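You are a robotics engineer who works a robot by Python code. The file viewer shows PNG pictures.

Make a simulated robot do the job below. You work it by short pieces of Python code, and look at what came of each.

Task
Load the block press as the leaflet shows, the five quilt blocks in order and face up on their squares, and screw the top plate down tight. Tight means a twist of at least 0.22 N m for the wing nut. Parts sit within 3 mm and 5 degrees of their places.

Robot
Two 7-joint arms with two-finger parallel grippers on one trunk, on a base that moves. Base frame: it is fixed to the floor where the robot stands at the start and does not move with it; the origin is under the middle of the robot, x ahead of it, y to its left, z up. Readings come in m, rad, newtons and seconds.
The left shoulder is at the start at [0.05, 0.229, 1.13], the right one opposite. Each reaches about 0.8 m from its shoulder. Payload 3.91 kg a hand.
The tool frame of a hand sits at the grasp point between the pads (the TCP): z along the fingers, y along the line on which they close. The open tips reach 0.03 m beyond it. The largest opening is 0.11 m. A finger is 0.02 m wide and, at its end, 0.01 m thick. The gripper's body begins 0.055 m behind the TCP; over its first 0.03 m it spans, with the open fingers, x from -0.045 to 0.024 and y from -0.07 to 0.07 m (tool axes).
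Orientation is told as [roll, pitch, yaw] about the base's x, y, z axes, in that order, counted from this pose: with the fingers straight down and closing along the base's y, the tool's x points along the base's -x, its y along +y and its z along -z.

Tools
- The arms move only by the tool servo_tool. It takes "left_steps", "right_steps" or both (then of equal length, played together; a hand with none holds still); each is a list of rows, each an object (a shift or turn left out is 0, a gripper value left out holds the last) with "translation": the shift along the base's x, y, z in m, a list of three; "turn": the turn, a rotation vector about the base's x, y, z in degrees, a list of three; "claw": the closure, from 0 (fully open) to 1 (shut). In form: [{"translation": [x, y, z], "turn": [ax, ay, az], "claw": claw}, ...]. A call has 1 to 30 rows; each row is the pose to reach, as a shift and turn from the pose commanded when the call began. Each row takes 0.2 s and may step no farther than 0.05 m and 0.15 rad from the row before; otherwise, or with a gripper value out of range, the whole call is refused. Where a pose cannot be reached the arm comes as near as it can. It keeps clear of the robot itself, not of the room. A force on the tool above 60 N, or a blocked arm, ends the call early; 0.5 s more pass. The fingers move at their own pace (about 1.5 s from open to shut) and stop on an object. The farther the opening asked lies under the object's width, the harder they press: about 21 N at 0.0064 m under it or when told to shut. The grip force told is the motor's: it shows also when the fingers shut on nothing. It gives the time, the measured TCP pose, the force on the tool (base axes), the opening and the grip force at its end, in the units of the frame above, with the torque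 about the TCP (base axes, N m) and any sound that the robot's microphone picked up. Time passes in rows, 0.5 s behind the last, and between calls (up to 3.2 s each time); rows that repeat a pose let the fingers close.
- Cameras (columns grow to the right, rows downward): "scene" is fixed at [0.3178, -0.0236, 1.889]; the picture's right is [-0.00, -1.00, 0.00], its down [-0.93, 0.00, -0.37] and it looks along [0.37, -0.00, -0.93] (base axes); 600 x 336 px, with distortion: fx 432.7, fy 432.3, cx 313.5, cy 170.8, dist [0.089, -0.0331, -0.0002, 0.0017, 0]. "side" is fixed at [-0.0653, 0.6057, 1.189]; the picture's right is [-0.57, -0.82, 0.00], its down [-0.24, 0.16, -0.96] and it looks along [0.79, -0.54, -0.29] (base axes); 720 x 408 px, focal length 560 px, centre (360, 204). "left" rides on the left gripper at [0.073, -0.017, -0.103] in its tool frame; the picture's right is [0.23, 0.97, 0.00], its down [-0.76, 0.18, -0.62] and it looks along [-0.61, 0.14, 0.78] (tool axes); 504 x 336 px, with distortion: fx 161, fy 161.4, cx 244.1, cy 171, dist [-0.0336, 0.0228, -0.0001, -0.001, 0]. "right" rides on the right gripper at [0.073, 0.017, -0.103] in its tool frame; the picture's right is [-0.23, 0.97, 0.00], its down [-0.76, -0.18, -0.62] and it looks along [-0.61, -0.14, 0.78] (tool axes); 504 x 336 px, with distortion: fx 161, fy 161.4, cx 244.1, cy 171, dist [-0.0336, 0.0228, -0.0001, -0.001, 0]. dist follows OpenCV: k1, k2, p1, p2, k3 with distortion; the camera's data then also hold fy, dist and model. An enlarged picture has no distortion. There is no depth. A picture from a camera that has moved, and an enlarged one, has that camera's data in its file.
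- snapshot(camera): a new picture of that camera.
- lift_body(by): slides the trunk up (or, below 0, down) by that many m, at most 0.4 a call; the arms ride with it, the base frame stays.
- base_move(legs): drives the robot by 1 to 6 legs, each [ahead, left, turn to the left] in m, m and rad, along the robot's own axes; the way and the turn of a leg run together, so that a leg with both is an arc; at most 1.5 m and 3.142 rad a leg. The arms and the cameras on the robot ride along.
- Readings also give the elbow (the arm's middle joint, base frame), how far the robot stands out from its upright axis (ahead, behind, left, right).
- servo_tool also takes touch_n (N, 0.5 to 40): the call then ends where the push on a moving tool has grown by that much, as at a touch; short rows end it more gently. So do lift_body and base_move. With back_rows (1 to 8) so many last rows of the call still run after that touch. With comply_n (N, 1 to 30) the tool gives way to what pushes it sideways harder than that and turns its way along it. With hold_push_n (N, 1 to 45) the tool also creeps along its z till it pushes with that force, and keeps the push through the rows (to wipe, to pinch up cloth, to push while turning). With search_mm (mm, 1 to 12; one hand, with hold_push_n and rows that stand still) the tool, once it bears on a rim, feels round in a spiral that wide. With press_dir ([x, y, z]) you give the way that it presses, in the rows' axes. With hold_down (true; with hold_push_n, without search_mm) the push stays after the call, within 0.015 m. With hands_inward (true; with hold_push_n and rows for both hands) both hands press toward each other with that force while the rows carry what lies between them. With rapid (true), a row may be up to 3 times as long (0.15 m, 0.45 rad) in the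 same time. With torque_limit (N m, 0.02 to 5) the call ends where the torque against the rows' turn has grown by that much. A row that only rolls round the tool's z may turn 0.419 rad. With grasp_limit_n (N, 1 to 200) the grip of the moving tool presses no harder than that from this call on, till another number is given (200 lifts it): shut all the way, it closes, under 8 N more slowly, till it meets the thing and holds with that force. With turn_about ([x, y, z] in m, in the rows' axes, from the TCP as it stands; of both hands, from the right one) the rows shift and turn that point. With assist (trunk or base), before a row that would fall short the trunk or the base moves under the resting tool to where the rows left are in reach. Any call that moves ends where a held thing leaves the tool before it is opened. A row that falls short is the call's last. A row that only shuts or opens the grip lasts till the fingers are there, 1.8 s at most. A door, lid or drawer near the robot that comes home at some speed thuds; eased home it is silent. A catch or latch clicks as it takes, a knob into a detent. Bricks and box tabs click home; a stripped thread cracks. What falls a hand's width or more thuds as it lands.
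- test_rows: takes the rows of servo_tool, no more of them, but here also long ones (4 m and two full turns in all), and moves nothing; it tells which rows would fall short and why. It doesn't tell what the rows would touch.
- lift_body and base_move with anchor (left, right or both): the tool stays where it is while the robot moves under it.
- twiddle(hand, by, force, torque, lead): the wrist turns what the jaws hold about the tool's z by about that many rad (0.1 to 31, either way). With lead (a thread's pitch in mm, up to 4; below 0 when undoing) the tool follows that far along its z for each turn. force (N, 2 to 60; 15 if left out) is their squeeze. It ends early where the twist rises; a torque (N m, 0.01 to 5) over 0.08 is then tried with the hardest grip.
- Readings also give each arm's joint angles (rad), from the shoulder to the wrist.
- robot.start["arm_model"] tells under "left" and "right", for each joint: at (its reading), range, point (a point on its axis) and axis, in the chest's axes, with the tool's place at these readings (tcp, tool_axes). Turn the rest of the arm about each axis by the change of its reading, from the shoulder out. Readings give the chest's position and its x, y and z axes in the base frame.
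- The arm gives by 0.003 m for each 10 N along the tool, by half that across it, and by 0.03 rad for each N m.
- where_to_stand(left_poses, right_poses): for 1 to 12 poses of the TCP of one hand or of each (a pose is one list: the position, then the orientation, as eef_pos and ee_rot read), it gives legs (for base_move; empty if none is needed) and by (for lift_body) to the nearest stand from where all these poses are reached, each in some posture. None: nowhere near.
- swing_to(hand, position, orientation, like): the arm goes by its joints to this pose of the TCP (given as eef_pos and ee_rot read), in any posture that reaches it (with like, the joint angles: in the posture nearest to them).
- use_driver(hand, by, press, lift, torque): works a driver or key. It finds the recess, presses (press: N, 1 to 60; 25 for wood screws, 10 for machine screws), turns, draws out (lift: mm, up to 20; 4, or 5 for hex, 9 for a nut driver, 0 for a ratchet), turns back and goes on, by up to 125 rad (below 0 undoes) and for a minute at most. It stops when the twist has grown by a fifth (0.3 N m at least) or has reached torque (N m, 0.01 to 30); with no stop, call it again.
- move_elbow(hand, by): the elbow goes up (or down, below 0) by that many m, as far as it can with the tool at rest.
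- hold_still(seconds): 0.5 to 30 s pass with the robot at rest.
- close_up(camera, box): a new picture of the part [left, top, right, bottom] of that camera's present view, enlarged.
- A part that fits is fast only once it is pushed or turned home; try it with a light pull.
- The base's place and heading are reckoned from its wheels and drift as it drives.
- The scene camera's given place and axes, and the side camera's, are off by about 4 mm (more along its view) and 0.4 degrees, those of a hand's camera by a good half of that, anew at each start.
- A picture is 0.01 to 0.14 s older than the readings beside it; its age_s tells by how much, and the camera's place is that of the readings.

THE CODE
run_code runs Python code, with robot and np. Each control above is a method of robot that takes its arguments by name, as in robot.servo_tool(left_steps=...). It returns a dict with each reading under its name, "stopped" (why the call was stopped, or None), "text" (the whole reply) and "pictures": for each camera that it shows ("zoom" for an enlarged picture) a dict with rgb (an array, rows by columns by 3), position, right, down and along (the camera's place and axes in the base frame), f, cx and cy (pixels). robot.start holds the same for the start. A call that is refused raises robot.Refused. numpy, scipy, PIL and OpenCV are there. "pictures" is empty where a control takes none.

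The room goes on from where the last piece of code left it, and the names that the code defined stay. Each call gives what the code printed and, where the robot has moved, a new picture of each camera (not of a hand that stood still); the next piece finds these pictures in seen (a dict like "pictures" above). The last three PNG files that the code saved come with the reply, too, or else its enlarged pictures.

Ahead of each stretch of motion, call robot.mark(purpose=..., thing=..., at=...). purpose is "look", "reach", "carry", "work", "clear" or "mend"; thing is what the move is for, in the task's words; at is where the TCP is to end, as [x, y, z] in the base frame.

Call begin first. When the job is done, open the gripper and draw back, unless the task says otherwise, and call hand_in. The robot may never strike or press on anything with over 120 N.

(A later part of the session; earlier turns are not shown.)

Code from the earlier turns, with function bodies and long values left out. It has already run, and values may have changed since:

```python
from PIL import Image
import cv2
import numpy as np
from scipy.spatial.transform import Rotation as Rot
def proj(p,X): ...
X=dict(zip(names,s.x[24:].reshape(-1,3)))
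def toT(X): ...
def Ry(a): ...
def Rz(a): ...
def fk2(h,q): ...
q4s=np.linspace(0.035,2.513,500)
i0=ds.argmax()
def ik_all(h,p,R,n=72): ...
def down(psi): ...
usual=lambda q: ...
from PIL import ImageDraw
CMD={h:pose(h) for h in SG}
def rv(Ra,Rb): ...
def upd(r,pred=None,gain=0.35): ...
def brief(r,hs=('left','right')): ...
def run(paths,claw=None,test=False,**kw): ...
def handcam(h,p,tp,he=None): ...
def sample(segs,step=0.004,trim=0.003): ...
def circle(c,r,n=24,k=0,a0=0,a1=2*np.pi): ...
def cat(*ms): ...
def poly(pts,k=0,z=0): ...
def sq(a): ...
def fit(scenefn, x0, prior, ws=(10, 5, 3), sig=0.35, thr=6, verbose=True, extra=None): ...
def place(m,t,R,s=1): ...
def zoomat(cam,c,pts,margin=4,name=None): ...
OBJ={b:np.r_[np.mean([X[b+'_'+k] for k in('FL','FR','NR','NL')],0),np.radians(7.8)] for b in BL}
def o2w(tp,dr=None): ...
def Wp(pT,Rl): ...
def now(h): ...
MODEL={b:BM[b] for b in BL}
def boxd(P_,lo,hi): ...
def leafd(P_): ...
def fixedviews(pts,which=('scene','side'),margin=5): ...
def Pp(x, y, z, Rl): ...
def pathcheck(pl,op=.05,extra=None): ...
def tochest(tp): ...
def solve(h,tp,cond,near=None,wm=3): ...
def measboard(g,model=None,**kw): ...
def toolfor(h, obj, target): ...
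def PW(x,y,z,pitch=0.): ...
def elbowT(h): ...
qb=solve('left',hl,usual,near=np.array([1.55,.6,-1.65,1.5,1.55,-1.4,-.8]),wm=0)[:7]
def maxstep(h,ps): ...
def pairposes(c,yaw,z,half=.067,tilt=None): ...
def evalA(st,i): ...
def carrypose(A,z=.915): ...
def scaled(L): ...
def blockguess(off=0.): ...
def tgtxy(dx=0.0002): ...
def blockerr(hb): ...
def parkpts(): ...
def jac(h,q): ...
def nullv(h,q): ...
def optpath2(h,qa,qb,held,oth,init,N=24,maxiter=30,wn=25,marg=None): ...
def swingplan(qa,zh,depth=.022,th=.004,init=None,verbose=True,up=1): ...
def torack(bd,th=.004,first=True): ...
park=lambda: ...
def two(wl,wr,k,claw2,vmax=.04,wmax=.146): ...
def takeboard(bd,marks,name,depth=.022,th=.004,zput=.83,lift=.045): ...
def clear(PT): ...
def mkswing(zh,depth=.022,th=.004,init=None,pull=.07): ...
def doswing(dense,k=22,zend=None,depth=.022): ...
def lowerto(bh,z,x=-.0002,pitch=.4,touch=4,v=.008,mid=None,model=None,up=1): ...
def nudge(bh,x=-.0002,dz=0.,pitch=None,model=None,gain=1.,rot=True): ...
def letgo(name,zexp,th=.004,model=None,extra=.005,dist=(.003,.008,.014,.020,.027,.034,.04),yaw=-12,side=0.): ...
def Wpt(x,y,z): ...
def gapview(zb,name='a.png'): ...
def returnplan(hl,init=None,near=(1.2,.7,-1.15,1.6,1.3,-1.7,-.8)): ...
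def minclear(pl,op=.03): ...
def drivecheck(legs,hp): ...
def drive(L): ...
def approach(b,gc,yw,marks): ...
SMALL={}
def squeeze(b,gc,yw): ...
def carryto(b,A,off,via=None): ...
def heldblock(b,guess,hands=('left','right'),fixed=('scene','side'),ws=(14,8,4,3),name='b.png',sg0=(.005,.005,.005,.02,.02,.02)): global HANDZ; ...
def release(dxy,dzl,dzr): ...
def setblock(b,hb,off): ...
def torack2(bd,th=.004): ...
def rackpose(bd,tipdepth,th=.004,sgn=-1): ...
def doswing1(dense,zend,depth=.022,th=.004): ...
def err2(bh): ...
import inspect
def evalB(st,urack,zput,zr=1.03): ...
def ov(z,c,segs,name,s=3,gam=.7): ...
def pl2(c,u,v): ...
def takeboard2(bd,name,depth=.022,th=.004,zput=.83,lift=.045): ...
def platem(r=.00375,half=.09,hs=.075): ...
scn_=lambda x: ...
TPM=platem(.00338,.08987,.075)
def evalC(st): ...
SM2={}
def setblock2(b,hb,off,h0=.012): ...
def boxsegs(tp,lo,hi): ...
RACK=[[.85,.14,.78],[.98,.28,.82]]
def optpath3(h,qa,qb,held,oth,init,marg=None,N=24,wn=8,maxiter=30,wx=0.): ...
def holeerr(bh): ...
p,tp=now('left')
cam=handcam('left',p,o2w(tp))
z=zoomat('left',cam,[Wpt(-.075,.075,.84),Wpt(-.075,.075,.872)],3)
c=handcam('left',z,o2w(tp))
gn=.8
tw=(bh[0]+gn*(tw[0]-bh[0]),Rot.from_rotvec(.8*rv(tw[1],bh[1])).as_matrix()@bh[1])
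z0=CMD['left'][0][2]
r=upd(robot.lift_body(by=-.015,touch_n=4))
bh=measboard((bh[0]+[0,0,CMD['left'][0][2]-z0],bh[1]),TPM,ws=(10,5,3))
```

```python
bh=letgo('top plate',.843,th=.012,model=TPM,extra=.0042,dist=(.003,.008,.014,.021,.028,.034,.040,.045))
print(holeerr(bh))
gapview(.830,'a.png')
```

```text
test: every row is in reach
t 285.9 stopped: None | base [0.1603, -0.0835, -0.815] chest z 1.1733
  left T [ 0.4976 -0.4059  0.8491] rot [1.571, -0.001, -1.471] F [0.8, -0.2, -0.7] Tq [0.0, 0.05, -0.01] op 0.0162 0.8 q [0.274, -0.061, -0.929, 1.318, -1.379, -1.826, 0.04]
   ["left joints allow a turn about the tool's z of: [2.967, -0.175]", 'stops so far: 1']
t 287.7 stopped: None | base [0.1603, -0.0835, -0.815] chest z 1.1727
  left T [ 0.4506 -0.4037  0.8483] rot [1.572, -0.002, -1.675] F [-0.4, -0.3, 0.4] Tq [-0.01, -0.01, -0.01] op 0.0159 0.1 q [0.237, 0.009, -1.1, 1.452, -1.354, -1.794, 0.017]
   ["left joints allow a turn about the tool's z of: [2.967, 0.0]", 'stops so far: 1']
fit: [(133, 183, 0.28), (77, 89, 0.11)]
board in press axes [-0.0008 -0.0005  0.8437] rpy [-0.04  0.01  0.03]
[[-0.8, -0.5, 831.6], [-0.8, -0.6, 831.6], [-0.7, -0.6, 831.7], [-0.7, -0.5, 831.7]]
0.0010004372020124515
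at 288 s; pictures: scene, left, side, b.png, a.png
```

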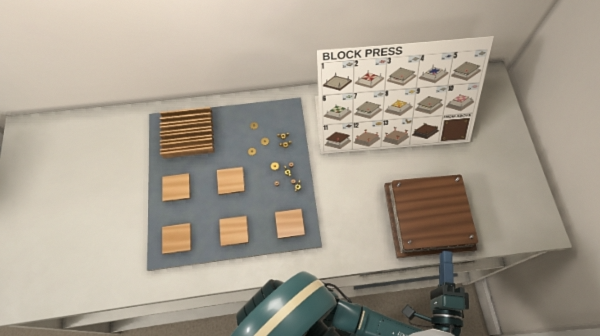

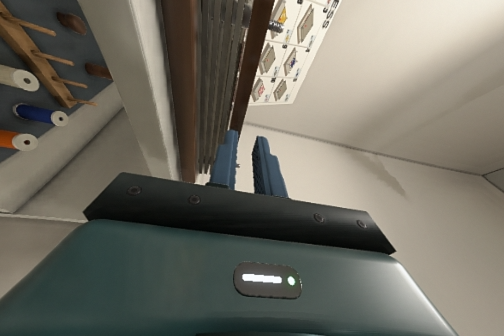

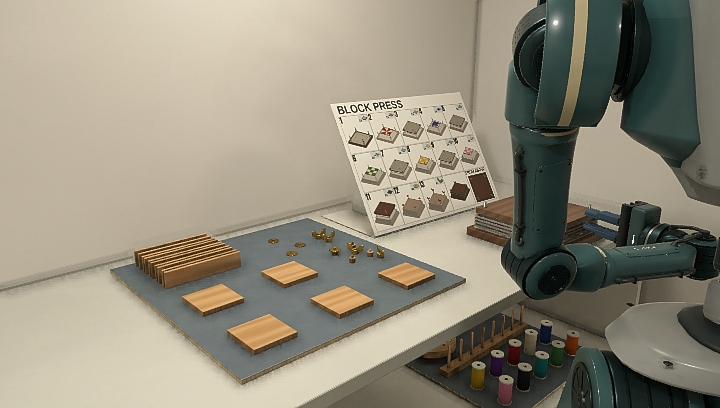

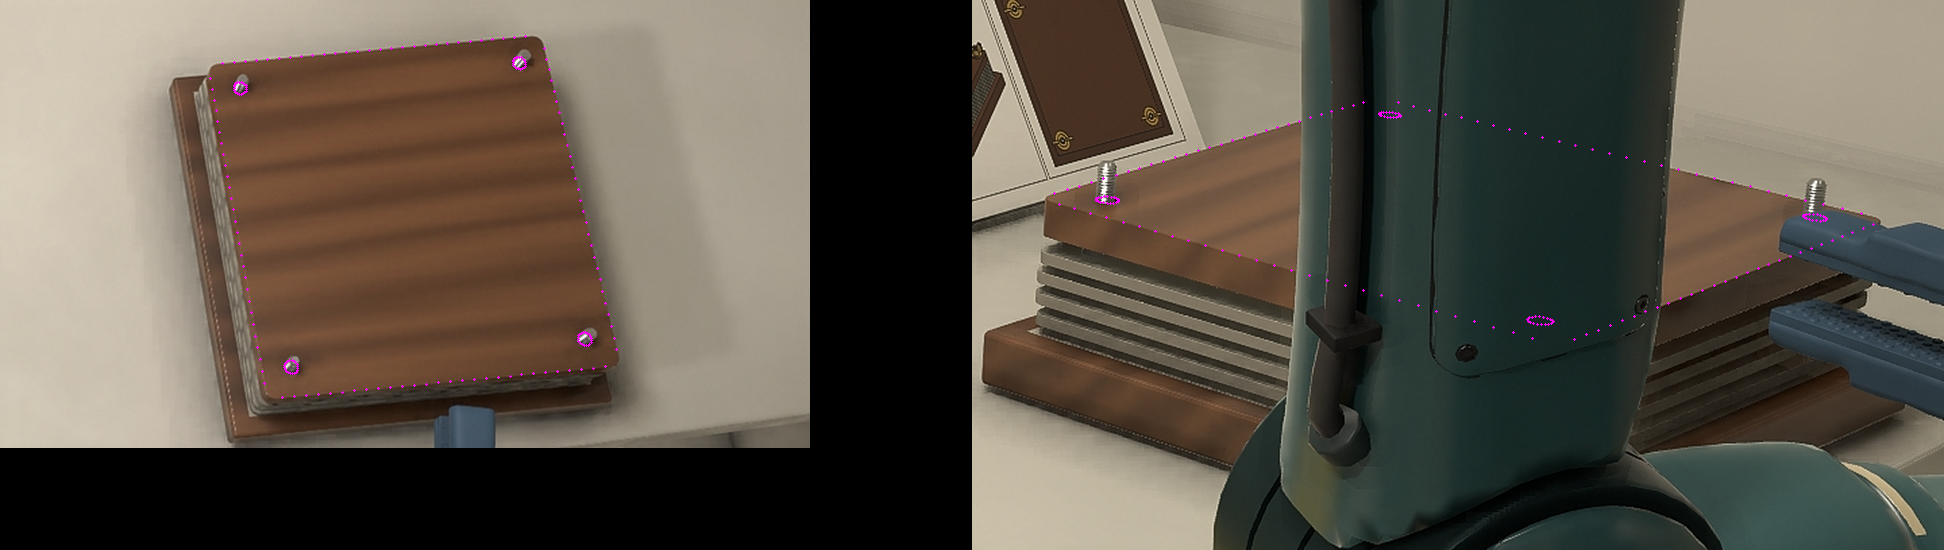

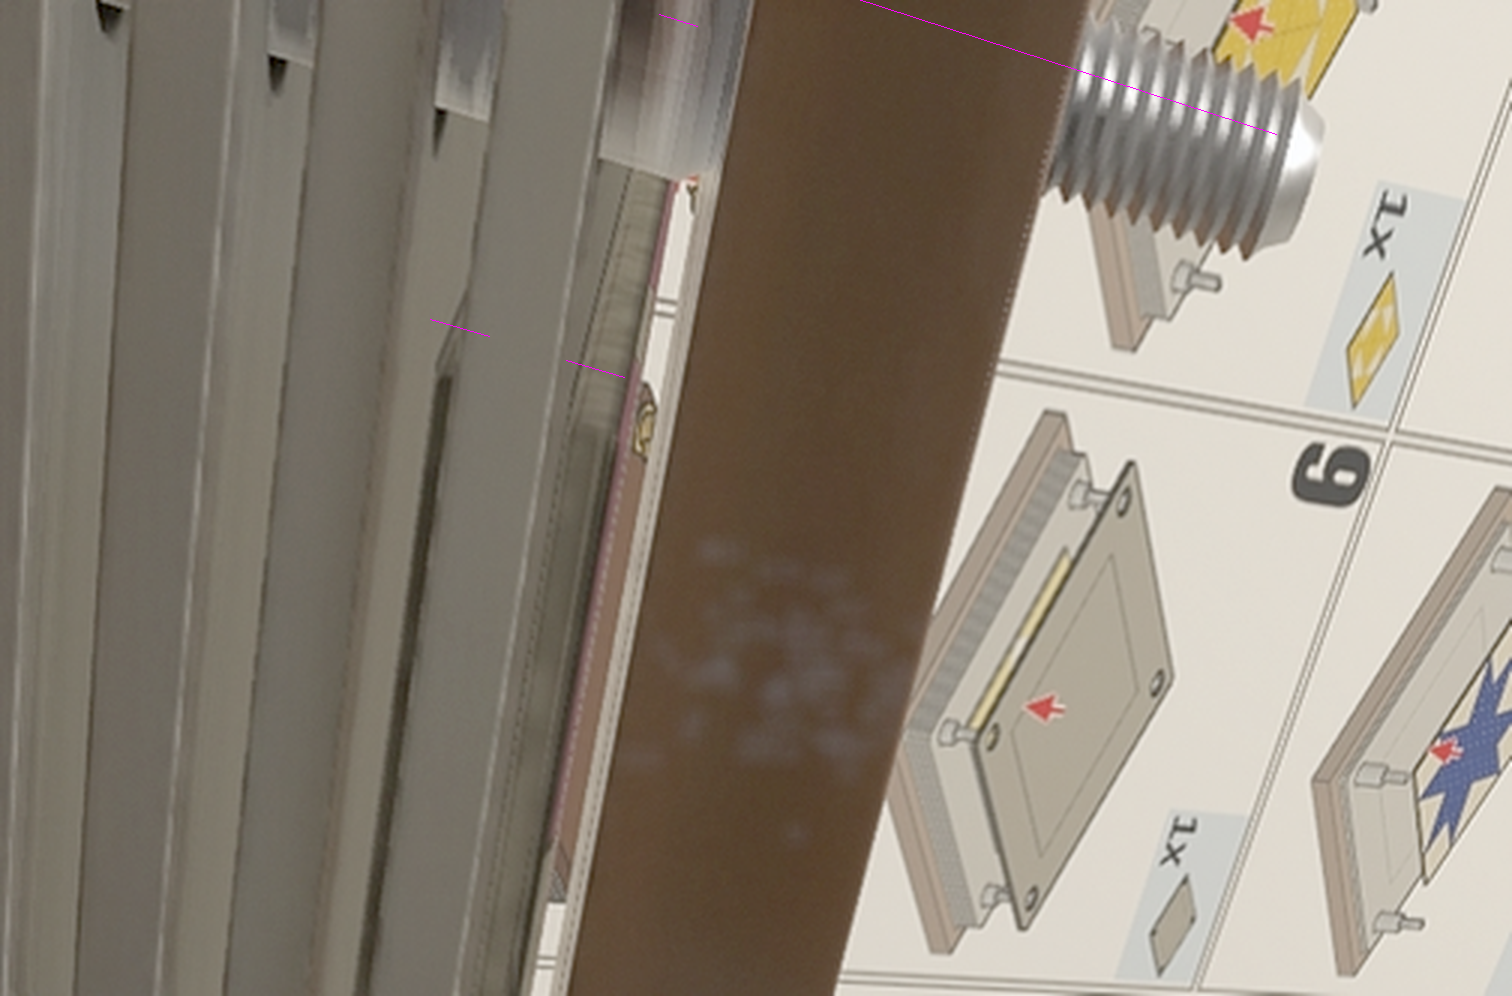

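```python
OBJ['plate']=np.r_[bh[0],Rot.from_matrix(bh[1]).as_euler('xyz')[2]];MODEL['plate']=sample(poly(sq(.08987)),.004,.008)
def washm(R=.01,r=.0033): return cat(circle([0,0,0],R,36),circle([0,0,0],r,16))
FV={k:fixedviews([X[k]+[x,y,0] for x,y in sq(.015)]) for k in('w1','w2','w3','w4','n1','n2','n3','n4')}
WS={}
its=[]
for k in('w1','w2','w3','w4'):
    vs=list(FV[k])
    sc_=lambda x:[(p_,c_,*place(washm(.01+x[3],.0033+x[4]),X[k]+x[:3],np.eye(3))) for p_,c_ in vs]
    x,sd=fit(sc_,np.zeros(5),lambda x:x/.002,ws=(4,3,2),sig=.5,thr=3);WS[k]=X[k]+x[:3];print(k,toT(WS[k]),(x[3:]+[.01,.0033])*1000,sd*1000)
    its+=sc_(x)
def crops(items,name,half=40,s=4,cols=4):
    ims=[]
    for p_,c_,Xw,Tw,K in items:
        uv=proj(c_,Xw);m=uv.mean(0).round().astype(int);im=Image.fromarray(p_['rgb']).crop((m[0]-half,m[1]-half,m[0]+half,m[1]+half)).resize((2*half*s,2*half*s),Image.LANCZOS);d=ImageDraw.Draw(im)
        for a,b in (uv-(m-half)+.5)*s-.5: d.ellipse([a-1,b-1,a+1,b+1],fill=(255,0,255))
        ims.append(im)
    w=2*half*s;cols=min(cols,len(ims));o=Image.new('RGB',(w*cols,w*((len(ims)+cols-1)//cols)))
    for i,im in enumerate(ims): o.paste(im,(w*(i%cols),w*(i//cols)))
    o.save(name)
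crops(its,'a.png',45,4)
its=[]
for k in('w1','w2','w3','w4'):
    for p_,c_ in [SMALL[k]]+([SM2[k]] if k in SM2 else []):
        sc_=lambda x:[(p_,c_,*place(washm(.01+x[2],.0033+x[3]),WS[k]+[x[0],x[1],0],np.eye(3)))]
        x,sd=fit(sc_,np.zeros(4),lambda x:x/.003,ws=(14,8,4,2),sig=.5,thr=3);print(k,x*1000+[0,0,10,3.3]);its+=sc_(x)
crops(its,'b.png',110,2,3)
```

```text
fit: [(52, 52, 0.09), (52, 52, 0.21)]
w1 [0.9219 0.0237 0.7903] [10.8411  3.3409] [0.063  0.0406 0.0448 0.0362 0.0514]
fit: [(52, 52, 0.08), (52, 52, 0.23)]
w2 [ 0.8679 -0.0027  0.7903] [10.8392  3.3827] [0.0593 0.0403 0.0445 0.0348 0.0502]
fit: [(52, 52, 0.08), (52, 52, 0.17)]
w3 [0.8412 0.0358 0.7903] [10.842   3.3944] [0.0571 0.0379 0.0425 0.033  0.0481]
fit: [(51, 51, 0.11), (50, 52, 0.23)]
w4 [ 0.7848 -0.0233  0.7993] [10.8722  3.4127] [0.0565 0.0402 0.0429 0.0334 0.0521]
fit: [(52, 52, 0.21)]
w1 [-0.1571  0.1625 10.8971  3.4789]
fit: [(52, 52, 0.12)]
w2 [-0.3012  0.2785 10.8765  3.5105]
fit: [(52, 52, 0.08)]
w3 [-0.1802  0.2501 10.8766  3.5094]
fit: [(52, 52, 0.16)]
w3 [-0.3441  0.1052 10.8904  3.4598]
fit: [(52, 52, 0.11)]
w4 [-0.3859  0.4408 10.822   3.5962]
fit: [(49, 49, 0.19)]
w4 [-0.5241  0.258  10.8517  3.5415]
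at 288 s; pictures: a.png, b.png
```

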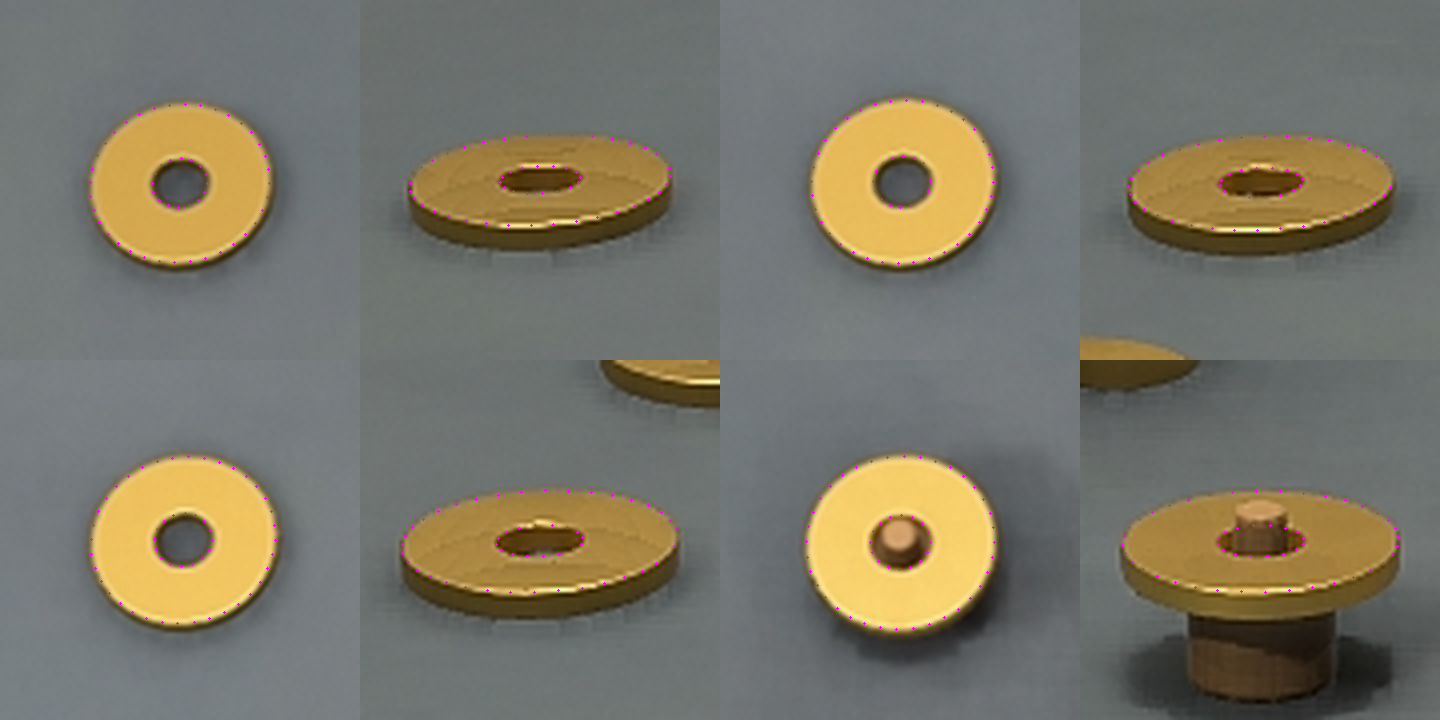

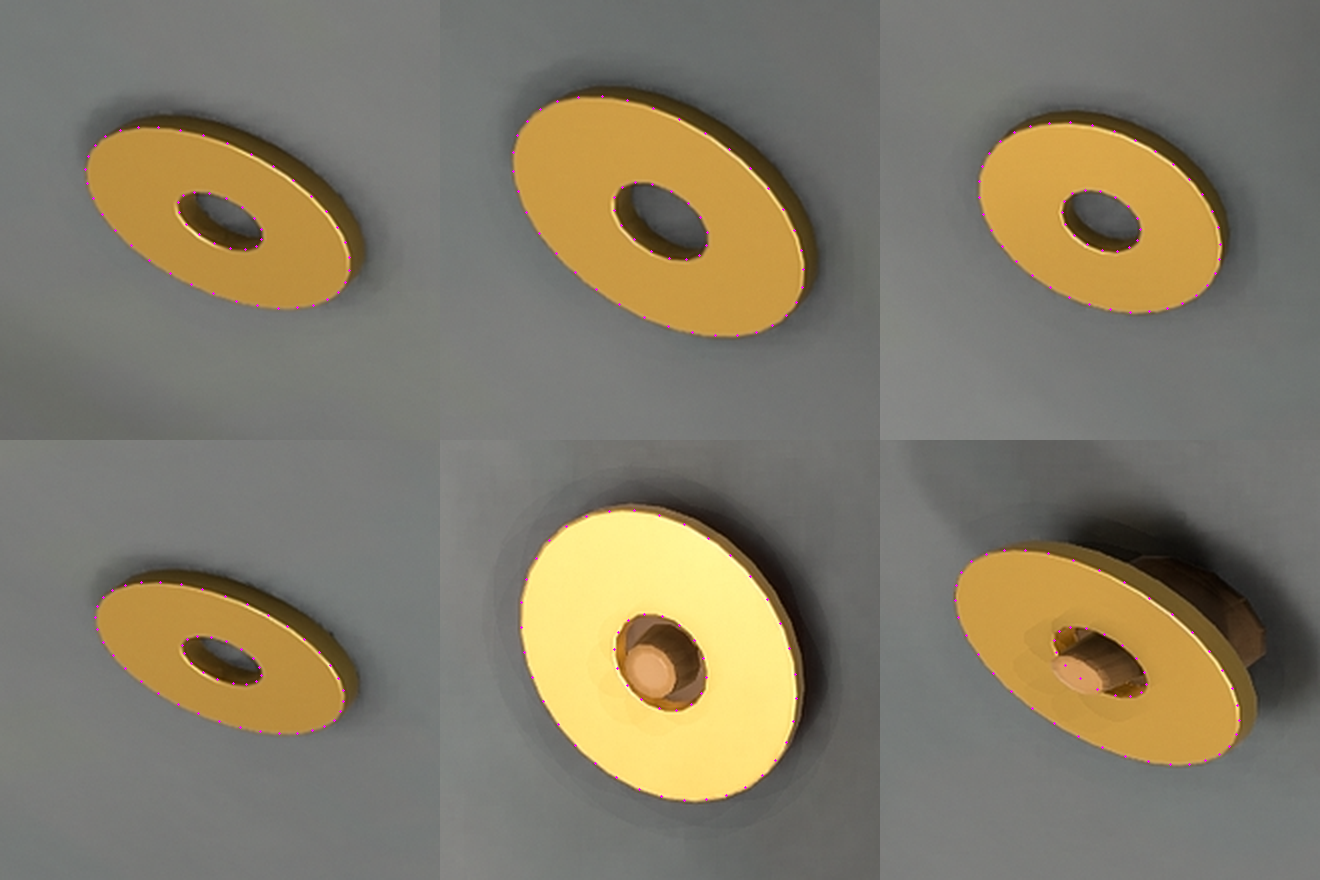

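```python
WM=washm(.01087,.00348)
its=[]
for j in(0,1):
    for k in('n1','n2','n3','n4'):
        p_,c_=FV[k][j];its.append((p_,c_,*place(circle([0,0,0],.0065,16),X[k],np.eye(3))))
crops(its,'a.png',80,3,4)
its=[(p_,c_,*place(circle([0,0,0],.0065,16),X[k],np.eye(3))) for k,(p_,c_) in [('n1',SMALL['n1']),('n2',SMALL['n2']),('n3',SMALL['n3']),('n3',SM2['n3']),('n4',SM2['n4'])]]
crops(its,'b.png',160,2,3)
for k in('n1','n2','n3','n4'): print(k,toT(X[k]))
```

```text
n1 [ 0.8749 -0.0556  0.7971]
n2 [ 0.847  -0.0591  0.7972]
n3 [ 0.7634 -0.0559  0.7972]
n4 [ 0.7176 -0.0784  0.7967]
at 288 s; pictures: a.png, b.png
```

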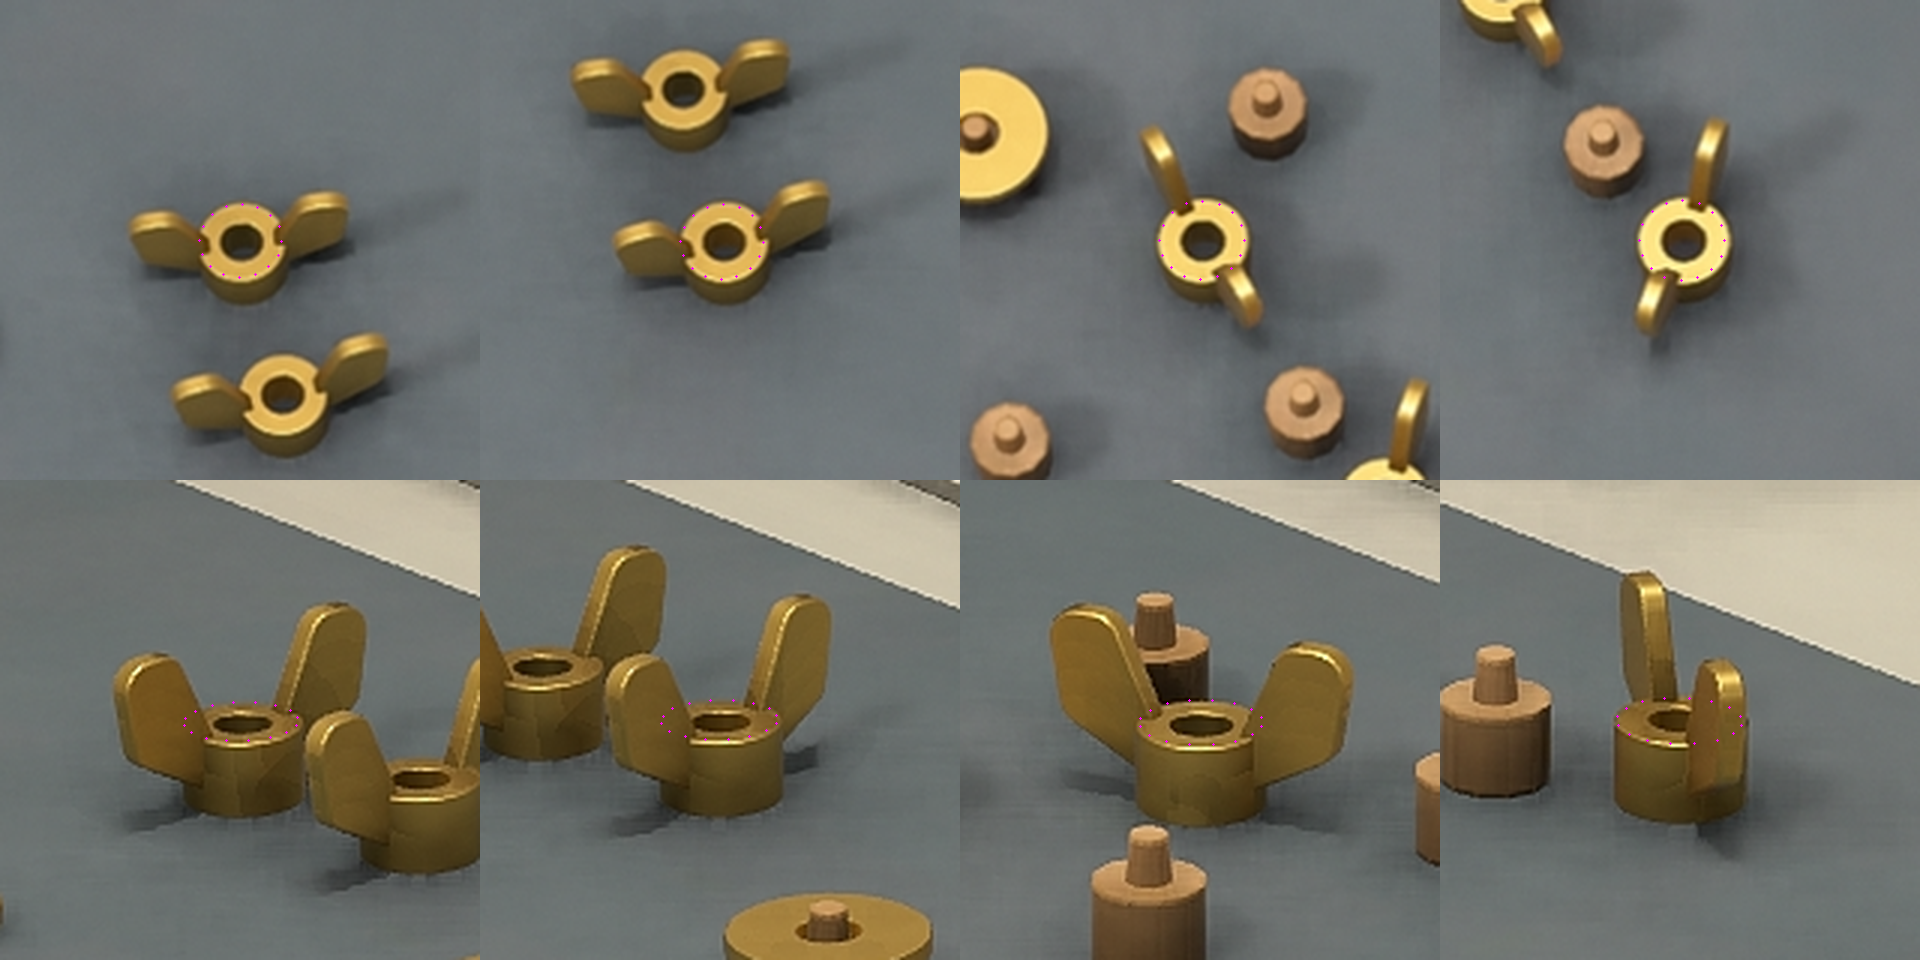

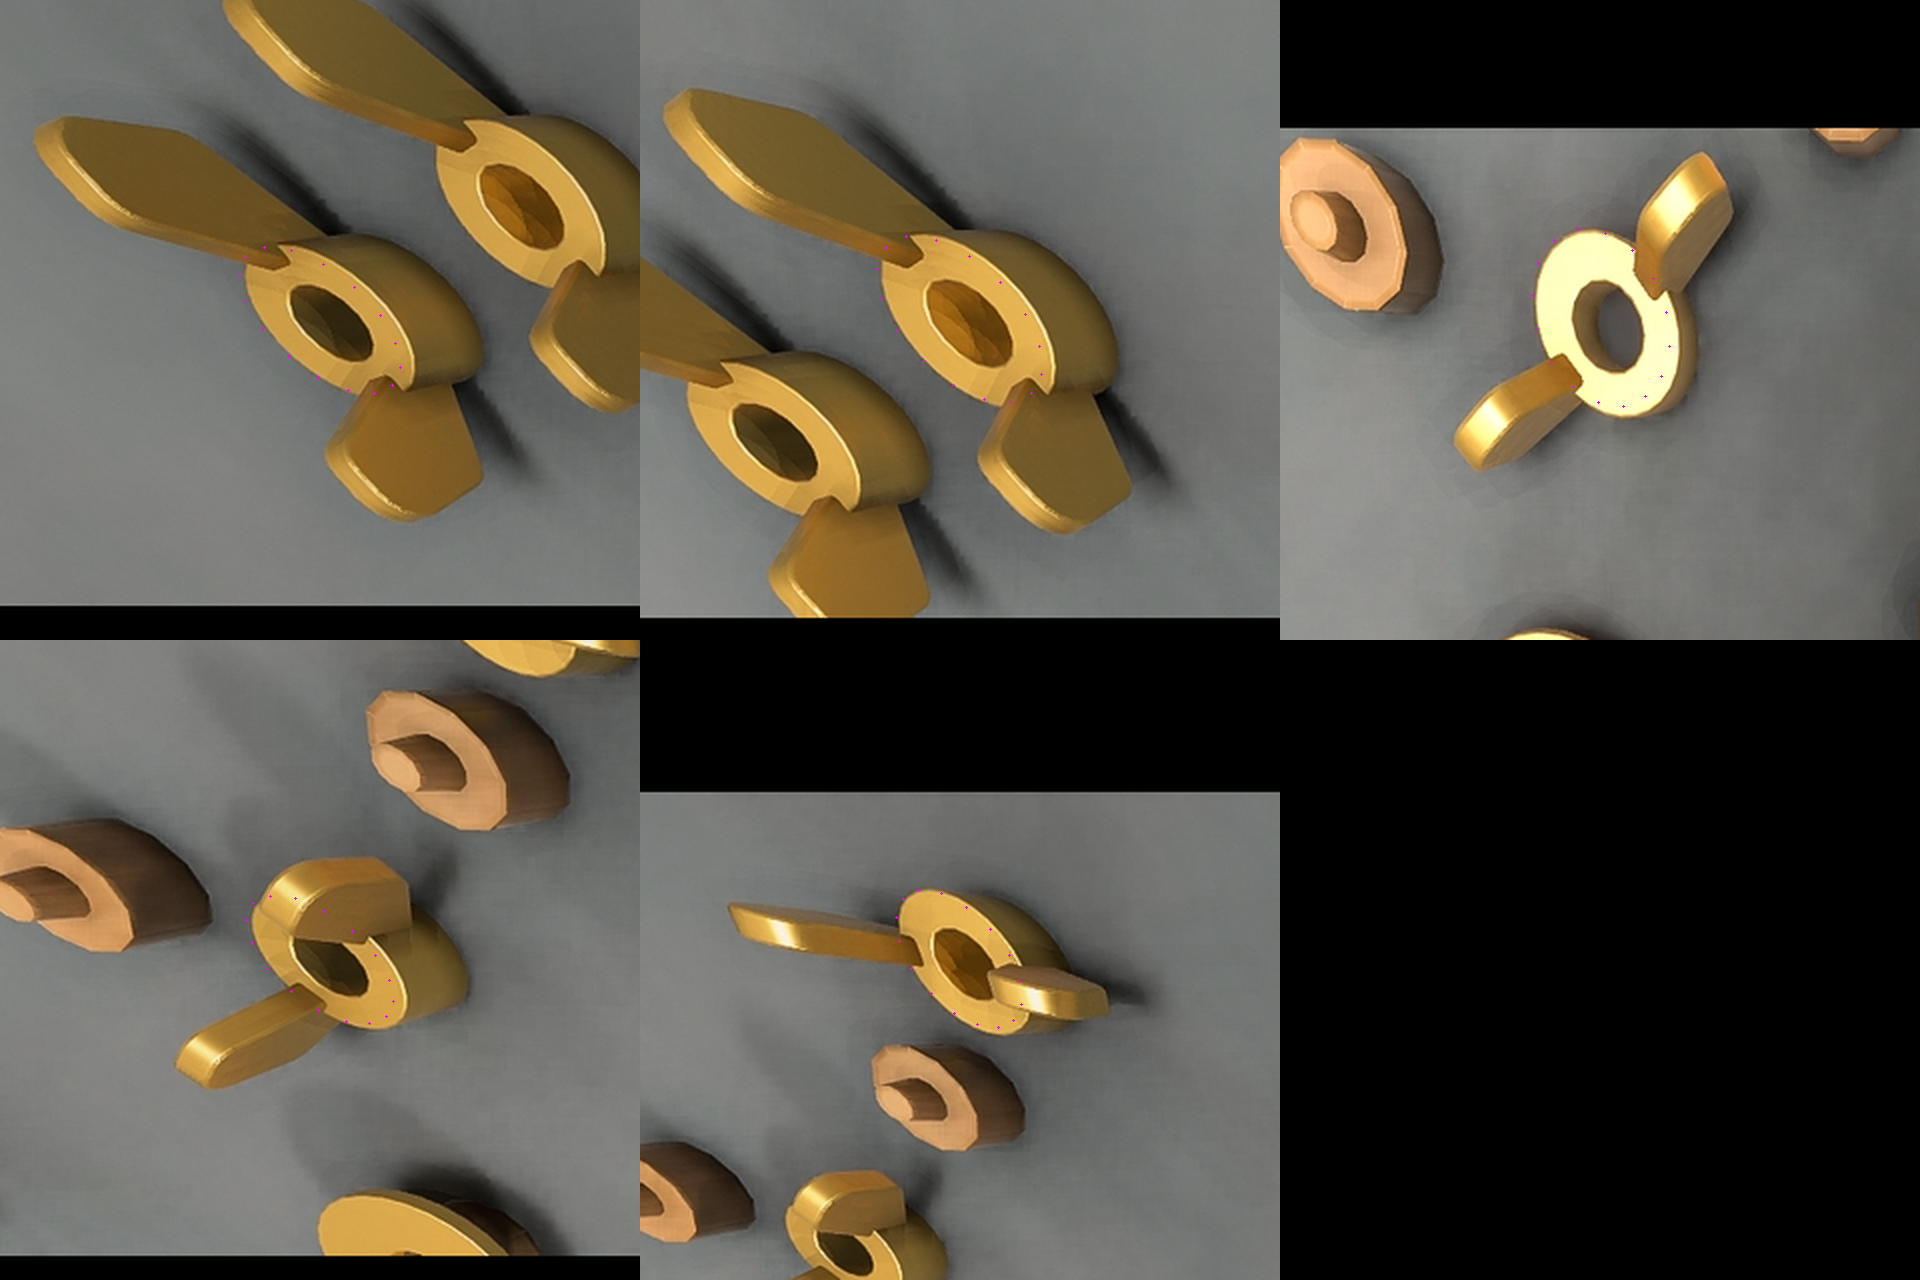

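```python
NY={'n1':np.radians(-83.1),'n2':np.radians(-76),'n3':np.radians(24.6),'n4':np.radians(-15.8)}
def rectify(p_,c_,o,ex,ey,lo,hi,s=16):
    xs=np.arange(lo[0],hi[0],1/s)/1000;ys=np.arange(hi[1],lo[1],-1/s)/1000;G=o+xs[None,:,None]*ex+ys[:,None,None]*ey
    uv=proj(c_,G.reshape(-1,3)).reshape(len(ys),len(xs),2).astype(np.float32);im=Image.fromarray(cv2.remap(p_['rgb'],uv[...,0],uv[...,1],cv2.INTER_CUBIC));d=ImageDraw.Draw(im)
    for x in range(int(np.ceil(lo[0]/5))*5,hi[0],5): d.line([((x-lo[0])*s,0),((x-lo[0])*s,im.height)],fill=(0,255,255) if x else (255,0,0));d.text(((x-lo[0])*s+2,2),str(x))
    for y in range(int(np.ceil(lo[1]/5))*5,hi[1],5): d.line([(0,(hi[1]-y)*s),(im.width,(hi[1]-y)*s)],fill=(0,255,255) if y else (255,0,0));d.text((2,(hi[1]-y)*s+2),str(y))
    return im
o=Image.new('RGB',(1536,1024))
for i,(k,(p_,c_)) in enumerate([('n3',FV['n3'][1]),('n1',FV['n1'][1]),('n1',FV['n1'][0]),('n2',FV['n2'][0])]):
    ex=Rz(NY[k])@[1,0,0];nn=Rz(NY[k])@[0,1,0];sg_=np.sign((c_['position']-X[k])@nn)
    o.paste(rectify(p_,c_,np.r_[X[k][:2],.7878]+sg_*nn*.0014,ex,np.array([0,0,1.]),(-24,-4),(24,28)),(768*(i%2),512*(i//2)))
o.save('a.png')
```

```text
at 288 s; pictures: a.png
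```

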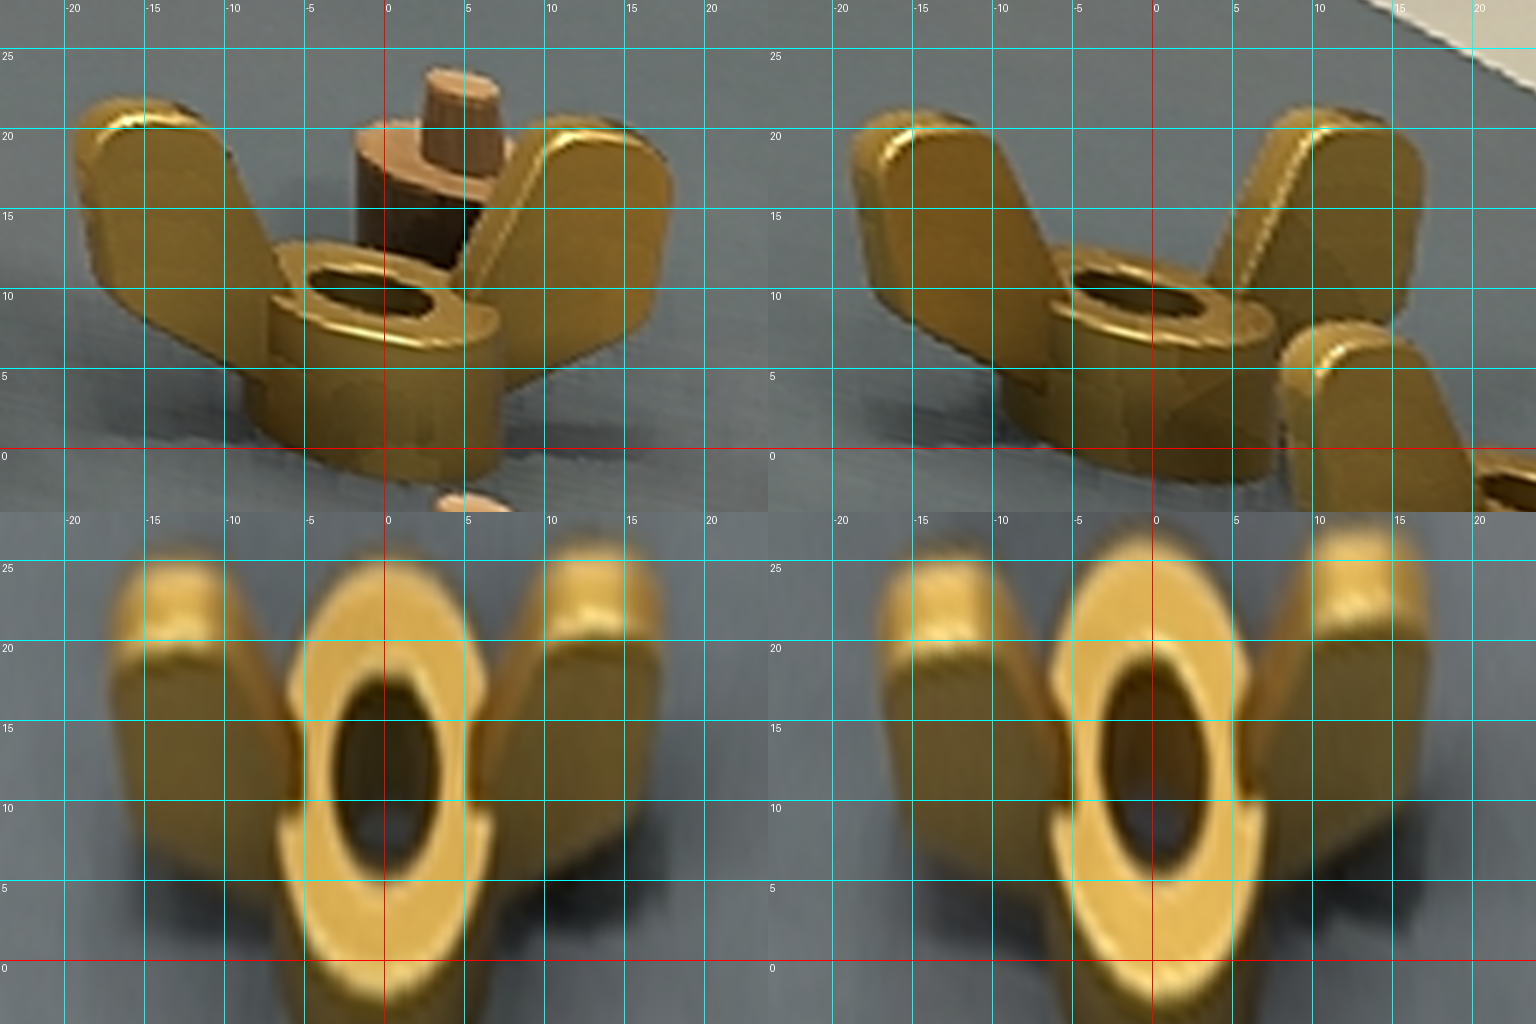

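```python
def clear(PT):
    return dict(rack=boxd(PT,*RACK).min(),leaf=leafd(PT).min(),table=min(boxd(PT,[.468,-.75,.75],[1.05,.7,.781]).min(),boxd(PT,[.55,-.12,.75],[1.0,.32,.803]).min()),
      studs=boxd(PT,[.498,-.504,.78],[.69,-.312,PRESSTOP]).min(),wall=min(1.045-PT[:,0].max(),PT[:,1].min()+.775))
PRESSTOP=.856
for k in WS: MODEL[k]=WM;OBJ[k]=np.r_[WS[k],0]
def nutm(top=.0093):
    return cat(circle([0,0,0],.0033,14),circle([0,0,0],.0069,6,0,.6,np.pi-.3),circle([0,0,0],.0069,6,0,np.pi+.6,2*np.pi-.3))
NM=nutm();its=[]
for k in('n1','n2','n3','n4'):
    vs=FV[k];sc_=lambda x:[(p_,c_,*place(NM,X[k]+x[:3],Rz(NY[k]))) for p_,c_ in vs]
    x,sd=fit(sc_,np.zeros(3),lambda x:x/.001,ws=(3,2),sig=.5,thr=3);MODEL[k]=NM;OBJ[k]=np.r_[X[k]+x,NY[k]];print(k,toT(OBJ[k][:3]));its+=sc_(x)
crops(its,'a.png',45,4)
def over(k,ztip,psi,d=(0,0)): 
    p=toT(OBJ[k][:3]);return Wp([p[0]+d[0],p[1]+d[1],ztip+.03],down(psi))
hl=over('w4',.822,-85)
qb=solve('left',hl,usual,near=np.array([1.,1.2,-1.,1.5,1.2,-1.6,-.9]),wm=0);print(qb.round(2))
for k in('w1','w2','w3'): print(k,solve('left',over(k,.788,-75),usual,near=np.array([1.,1.2,-1.,1.2,1.2,-1.6,-.9]),wm=0).round(2))
for x,y in sq(.075): print(x,y,solve('left',Pp(x,y,.885,down(-58)),usual,near=np.array([1.,.6,-1.,1.6,1.2,-1.6,.3]),wm=0).round(2))
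```

```text
fit: [(26, 26, 0.11), (23, 24, 0.26)]
n1 [ 0.8749 -0.0557  0.7968]
fit: [(25, 25, 0.07), (23, 23, 0.26)]
n2 [ 0.8472 -0.0593  0.7968]
fit: [(26, 26, 0.07), (24, 24, 0.22)]
n3 [ 0.7635 -0.056   0.7968]
fit: [(26, 26, 0.14), (16, 17, 0.21)]
n4 [ 0.7176 -0.0786  0.7967]
Traceback (most recent call last):
  File "code136", line 16, in <module>
    qb=solve('left',hl,usual,near=np.array([1.,1.2,-1.,1.5,1.2,-1.6,-.9]),wm=0);print(qb.round(2))
  File "code41", line 27, in solve
    Q=ik_all(h,*tochest(tp),144);Q=Q[[cond(q) for q in Q]]
  File "code14", line 16, in ik_all
    if D>ds[i0] or D<ds[-1]: return np.zeros((0,8))
       ^^^^^^^^
TypeError: '>' not supported between instances of 'float' and 'dict'
at 288 s; pictures: a.png
```

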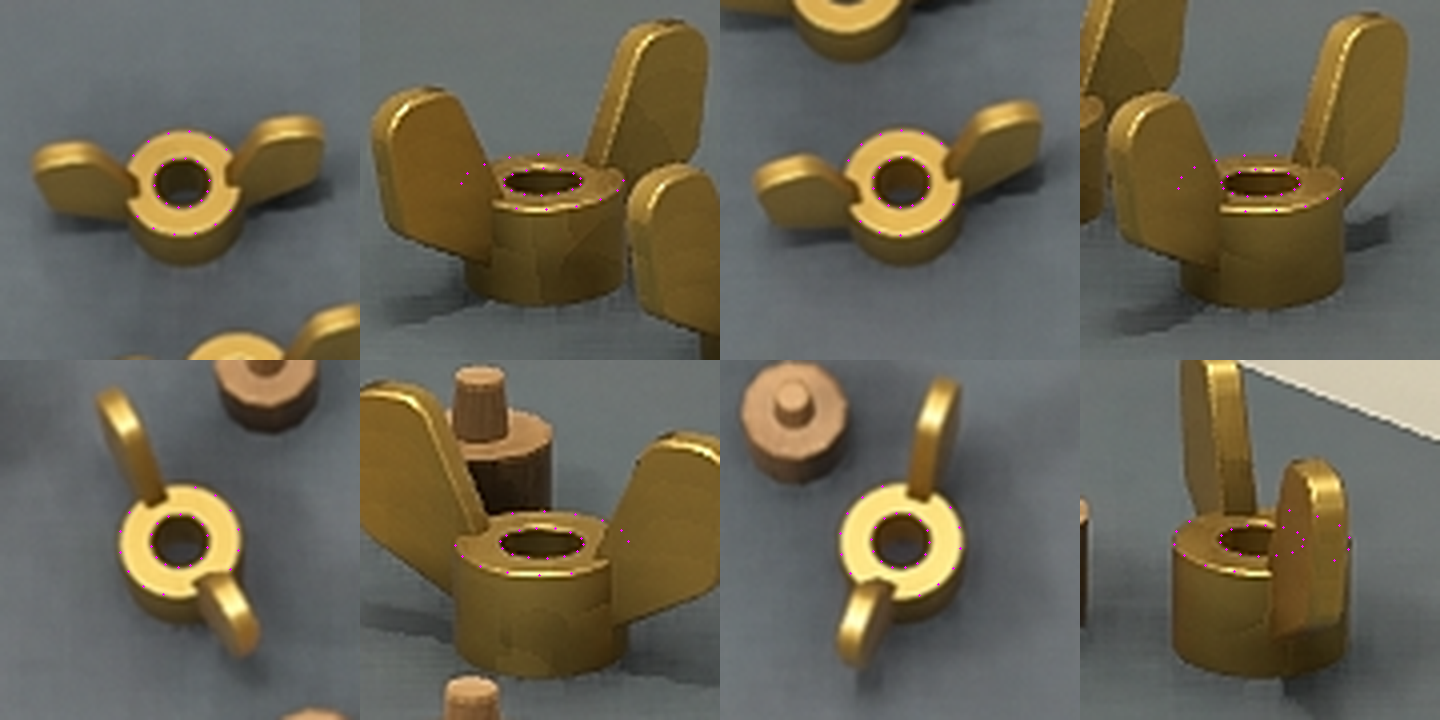

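```python
import builtins,types
def gl(f):
    out=set()
    def rec(co):
        import dis
        for i in dis.get_instructions(co):
            if i.opname=='LOAD_GLOBAL': out.add(i.argval)
        for c_ in co.co_consts:
            if isinstance(c_,types.CodeType): rec(c_)
    rec(f.__code__);return {n_ for n_ in out if n_ in globals() and not callable(globals()[n_]) and not isinstance(globals()[n_],types.ModuleType)}
use={}
for k,f in list(globals().items()):
    if isinstance(f,types.FunctionType) and f.__globals__ is globals():
        for n_ in gl(f): use.setdefault(n_,[]).append(k)
for n_,l in use.items():
    if len(n_)<=3 or n_.islower(): print(n_,l[:8])
```

```text
robot ['zoom', 'run', 'now', 'pairmove', 'fixedviews', 'drive', 'takeboard', 'letgo']
Z ['R_', 'tri2']
OBS ['res']
sig ['res', 'pri']
cams ['res', 'unpack', 'pri']
names ['res']
CC ['cp']
RT ['toT', 'frT', 'Tp', 'Wp', 'heldblock', 'rackfit', 'approach', 'squeeze']
R0t ['rpy', 'fromrpy', 'fk2', 'ik_all', 'down', 'jac']
ST ['pose', 'upd', 'baseT', 'bodypose', 'baseW', 'now', 'localize', 'drivecheck']
AM ['fk']
SG ['fk2', 'ik_all', 'toolcam', 'upd', 'run', 'pairmove', 'handpts', 'drivecheck']
q4s ['ik_all']
ds ['ik_all']
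LIM ['ik_all', 'optpath', 'simik', 'optpath2', 'optpath3']
i0 ['ik_all']
PY ['keyA', 'evalA', 'carrypose', 'evalB', 'evalC']
PC ['keyA', 'evalA', 'carrypose', 'carryto', 'evalB', 'evalC']
CMD ['upd', 'plan', 'run', 'localize', 'still', 'mid', 'pairmid', 'pairmove']
TH ['baseT', 'baseW', 'objT']
HE ['handcam']
ON ['unpack']
TK ['unpack']
V ['scn']
PM ['scn']
BM ['scn', 'heldblock']
TP ['scn']
BL ['pri']
FC ['pri']
FZ ['pri']
DR ['o2w', 'w2o', 'baseW', 'localize', 'release', 'torack', 'letgo', 'torack2']
OBJ ['omodel', 'objT', 'tgtxy', 'squeeze', 'carryto', 'setblock', 'setblock2', 'over']
LBR ['leafd']
LBL ['leafd']
LTL ['leafd']
ZG ['blockguess', 'squeeze']
SQ ['Pp', 'inP', 'measboard', 'PW', 'tgtxy', 'blockerr', 'release', 'torack']
BDM ['fitboard', 'rackfit', 'measboard']
RK ['rackfit']
BDO ['rackfit']
ez ['elbowclear']
LOG ['takeboard', 'approach', 'carryto']
a_ ['evalB', 'evalC']
vs ['scn_', 'sc_']
g ['scn_']
NM ['sc_']
X ['sc_']
NY ['sc_']
k ['sc_']
at 288 s; pictures: none, as the robot has not moved
```

```python
_DS=np.array([np.linalg.norm(np.array([.02,0,-.31])+Ry(-q_)@[-.02,0,-.3]) for q_ in q4s]);print(i0,_DS.argmax(),len(q4s))
_src=inspect.getsource(ik_all).replace('ds[','_DS[').replace('i0','_I0').replace('q4s','_Q4');_I0=int(_DS.argmax());_Q4=q4s.copy();exec(_src)
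qb=solve('left',hl,usual,near=np.array([1.,1.2,-1.,1.5,1.2,-1.6,-.9]),wm=0);print(qb.round(2),np.abs(fk2('left',qb[:7])[0]-tochest(hl)[0]).max())
for k in('w1','w2','w3'): print(k,solve('left',over(k,.788,-75),usual,near=np.array([1.,1.2,-1.,1.2,1.2,-1.6,-.9]),wm=0).round(2))
for x,y in sq(.075): print(x,y,solve('left',Pp(x,y,.885,down(-58)),usual,near=np.array([1.,.6,-1.,1.6,1.2,-1.6,.3]),wm=0).round(2))
pl,viaW=returnplan(hl,[[.4,.1,-1.15,1.55,-1.1,-1.55,0],[.65,.6,-1.,1.9,-.1,-1.1,-.3],[.85,1.,-.9,1.8,.8,-1.4,-.7]],near=(1.,1.2,-1.,1.5,1.2,-1.6,-.9))
pathcheck(pl,op=.03);rt=run(pl,test=True)
```

```text
19 19 500
[ 0.86  1.69 -1.36  1.68  1.6  -1.06 -0.55  0.84] 6.763128962972154e-06
w1 [ 0.65  1.3  -0.9   0.78  1.58 -1.25 -0.96  0.74]
w2 [ 0.56  1.47 -1.02  1.19  1.67 -1.11 -0.69  0.89]
w3 [ 0.58  1.62 -1.21  1.33  1.79 -0.97 -0.71  0.95]
0.075 0.075 [ 0.93  0.83 -0.97  1.6   1.16 -1.68  0.52  0.33]
-0.075 0.075 [ 0.84  0.71 -1.01  1.99  1.09 -1.8   0.97  0.21]
-0.075 -0.075 [ 1.07  0.29 -1.11  1.36  1.04 -1.73  0.81  0.27]
0.075 -0.075 [ 1.19  0.33 -1.08  0.89  1.07 -1.61  0.36  0.39]
cost 16.04901944510371
[ 0.46 -0.41  0.86] [ 0.96 -0.26 -0.  ] [ 0.24  0.02 -1.1   1.49 -1.35 -1.78  0.  ] [ 0.41 -0.09  0.87] {'leaf': 0.32, 'table': 0.019, 'studs': 0.011, 'arm': 0.051, 'other': 0.128}
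[ 0.44 -0.43  0.91] [ 0.85 -0.53 -0.04] [ 0.26  0.13 -1.14  1.79 -1.23 -1.59 -0.08] [ 0.44 -0.07  0.88] {'leaf': 0.349, 'table': 0.058, 'studs': 0.048, 'arm': 0.039, 'other': 0.13}
[ 0.49 -0.43  0.94] [ 0.6  -0.78 -0.16] [ 0.31  0.44 -1.02  2.13 -0.78 -1.28 -0.19] [ 0.52 -0.02  0.9 ] {'leaf': 0.324, 'table': 0.077, 'studs': 0.039, 'arm': 0.043, 'other': 0.186}
[ 0.59 -0.39  0.94] [ 0.52 -0.76 -0.39] [ 0.36  0.79 -0.81  2.23 -0.2  -1.16 -0.25] [0.59 0.04 0.96] {'leaf': 0.24, 'table': 0.09, 'studs': 0.045, 'arm': 0.101, 'other': 0.286}
[ 0.67 -0.32  0.94] [ 0.48 -0.61 -0.63] [ 0.38  1.12 -0.64  2.23  0.37 -1.13 -0.28] [0.63 0.09 1.04] {'leaf': 0.164, 'table': 0.095, 'studs': 0.05, 'arm': 0.171, 'other': 0.381}
[ 0.72 -0.23  0.92] [ 0.37 -0.38 -0.85] [ 0.32  1.43 -0.55  2.13  0.89 -1.07 -0.3 ] [0.64 0.14 1.13] {'leaf': 0.105, 'table': 0.079, 'studs': 0.082, 'arm': 0.217, 'other': 0.462}
[ 0.76 -0.14  0.89] [ 0.2  -0.17 -0.96] [ 0.23  1.66 -0.62  1.95  1.32 -0.97 -0.38] [0.63 0.16 1.19] {'leaf': 0.062, 'table': 0.03, 'studs': 0.175, 'arm': 0.172, 'other': 0.536}
[ 0.78 -0.05  0.86] [ 0.04 -0.03 -1.  ] [ 0.18  1.73 -0.74  1.74  1.63 -0.95 -0.51] [0.62 0.16 1.21] {'leaf': 0.088, 'table': -0.003, 'studs': 0.235, 'arm': 0.143, 'other': 0.606}
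24 [ 0.17  1.75 -0.79  1.68  1.71 -0.95 -0.56]
left {'rack': 0.142, 'leaf': 0.06, 'table': 0.019, 'studs': 0.01, 'wall': 0.186}
test: every row is in reach
at 288 s; pictures: scene, side
```

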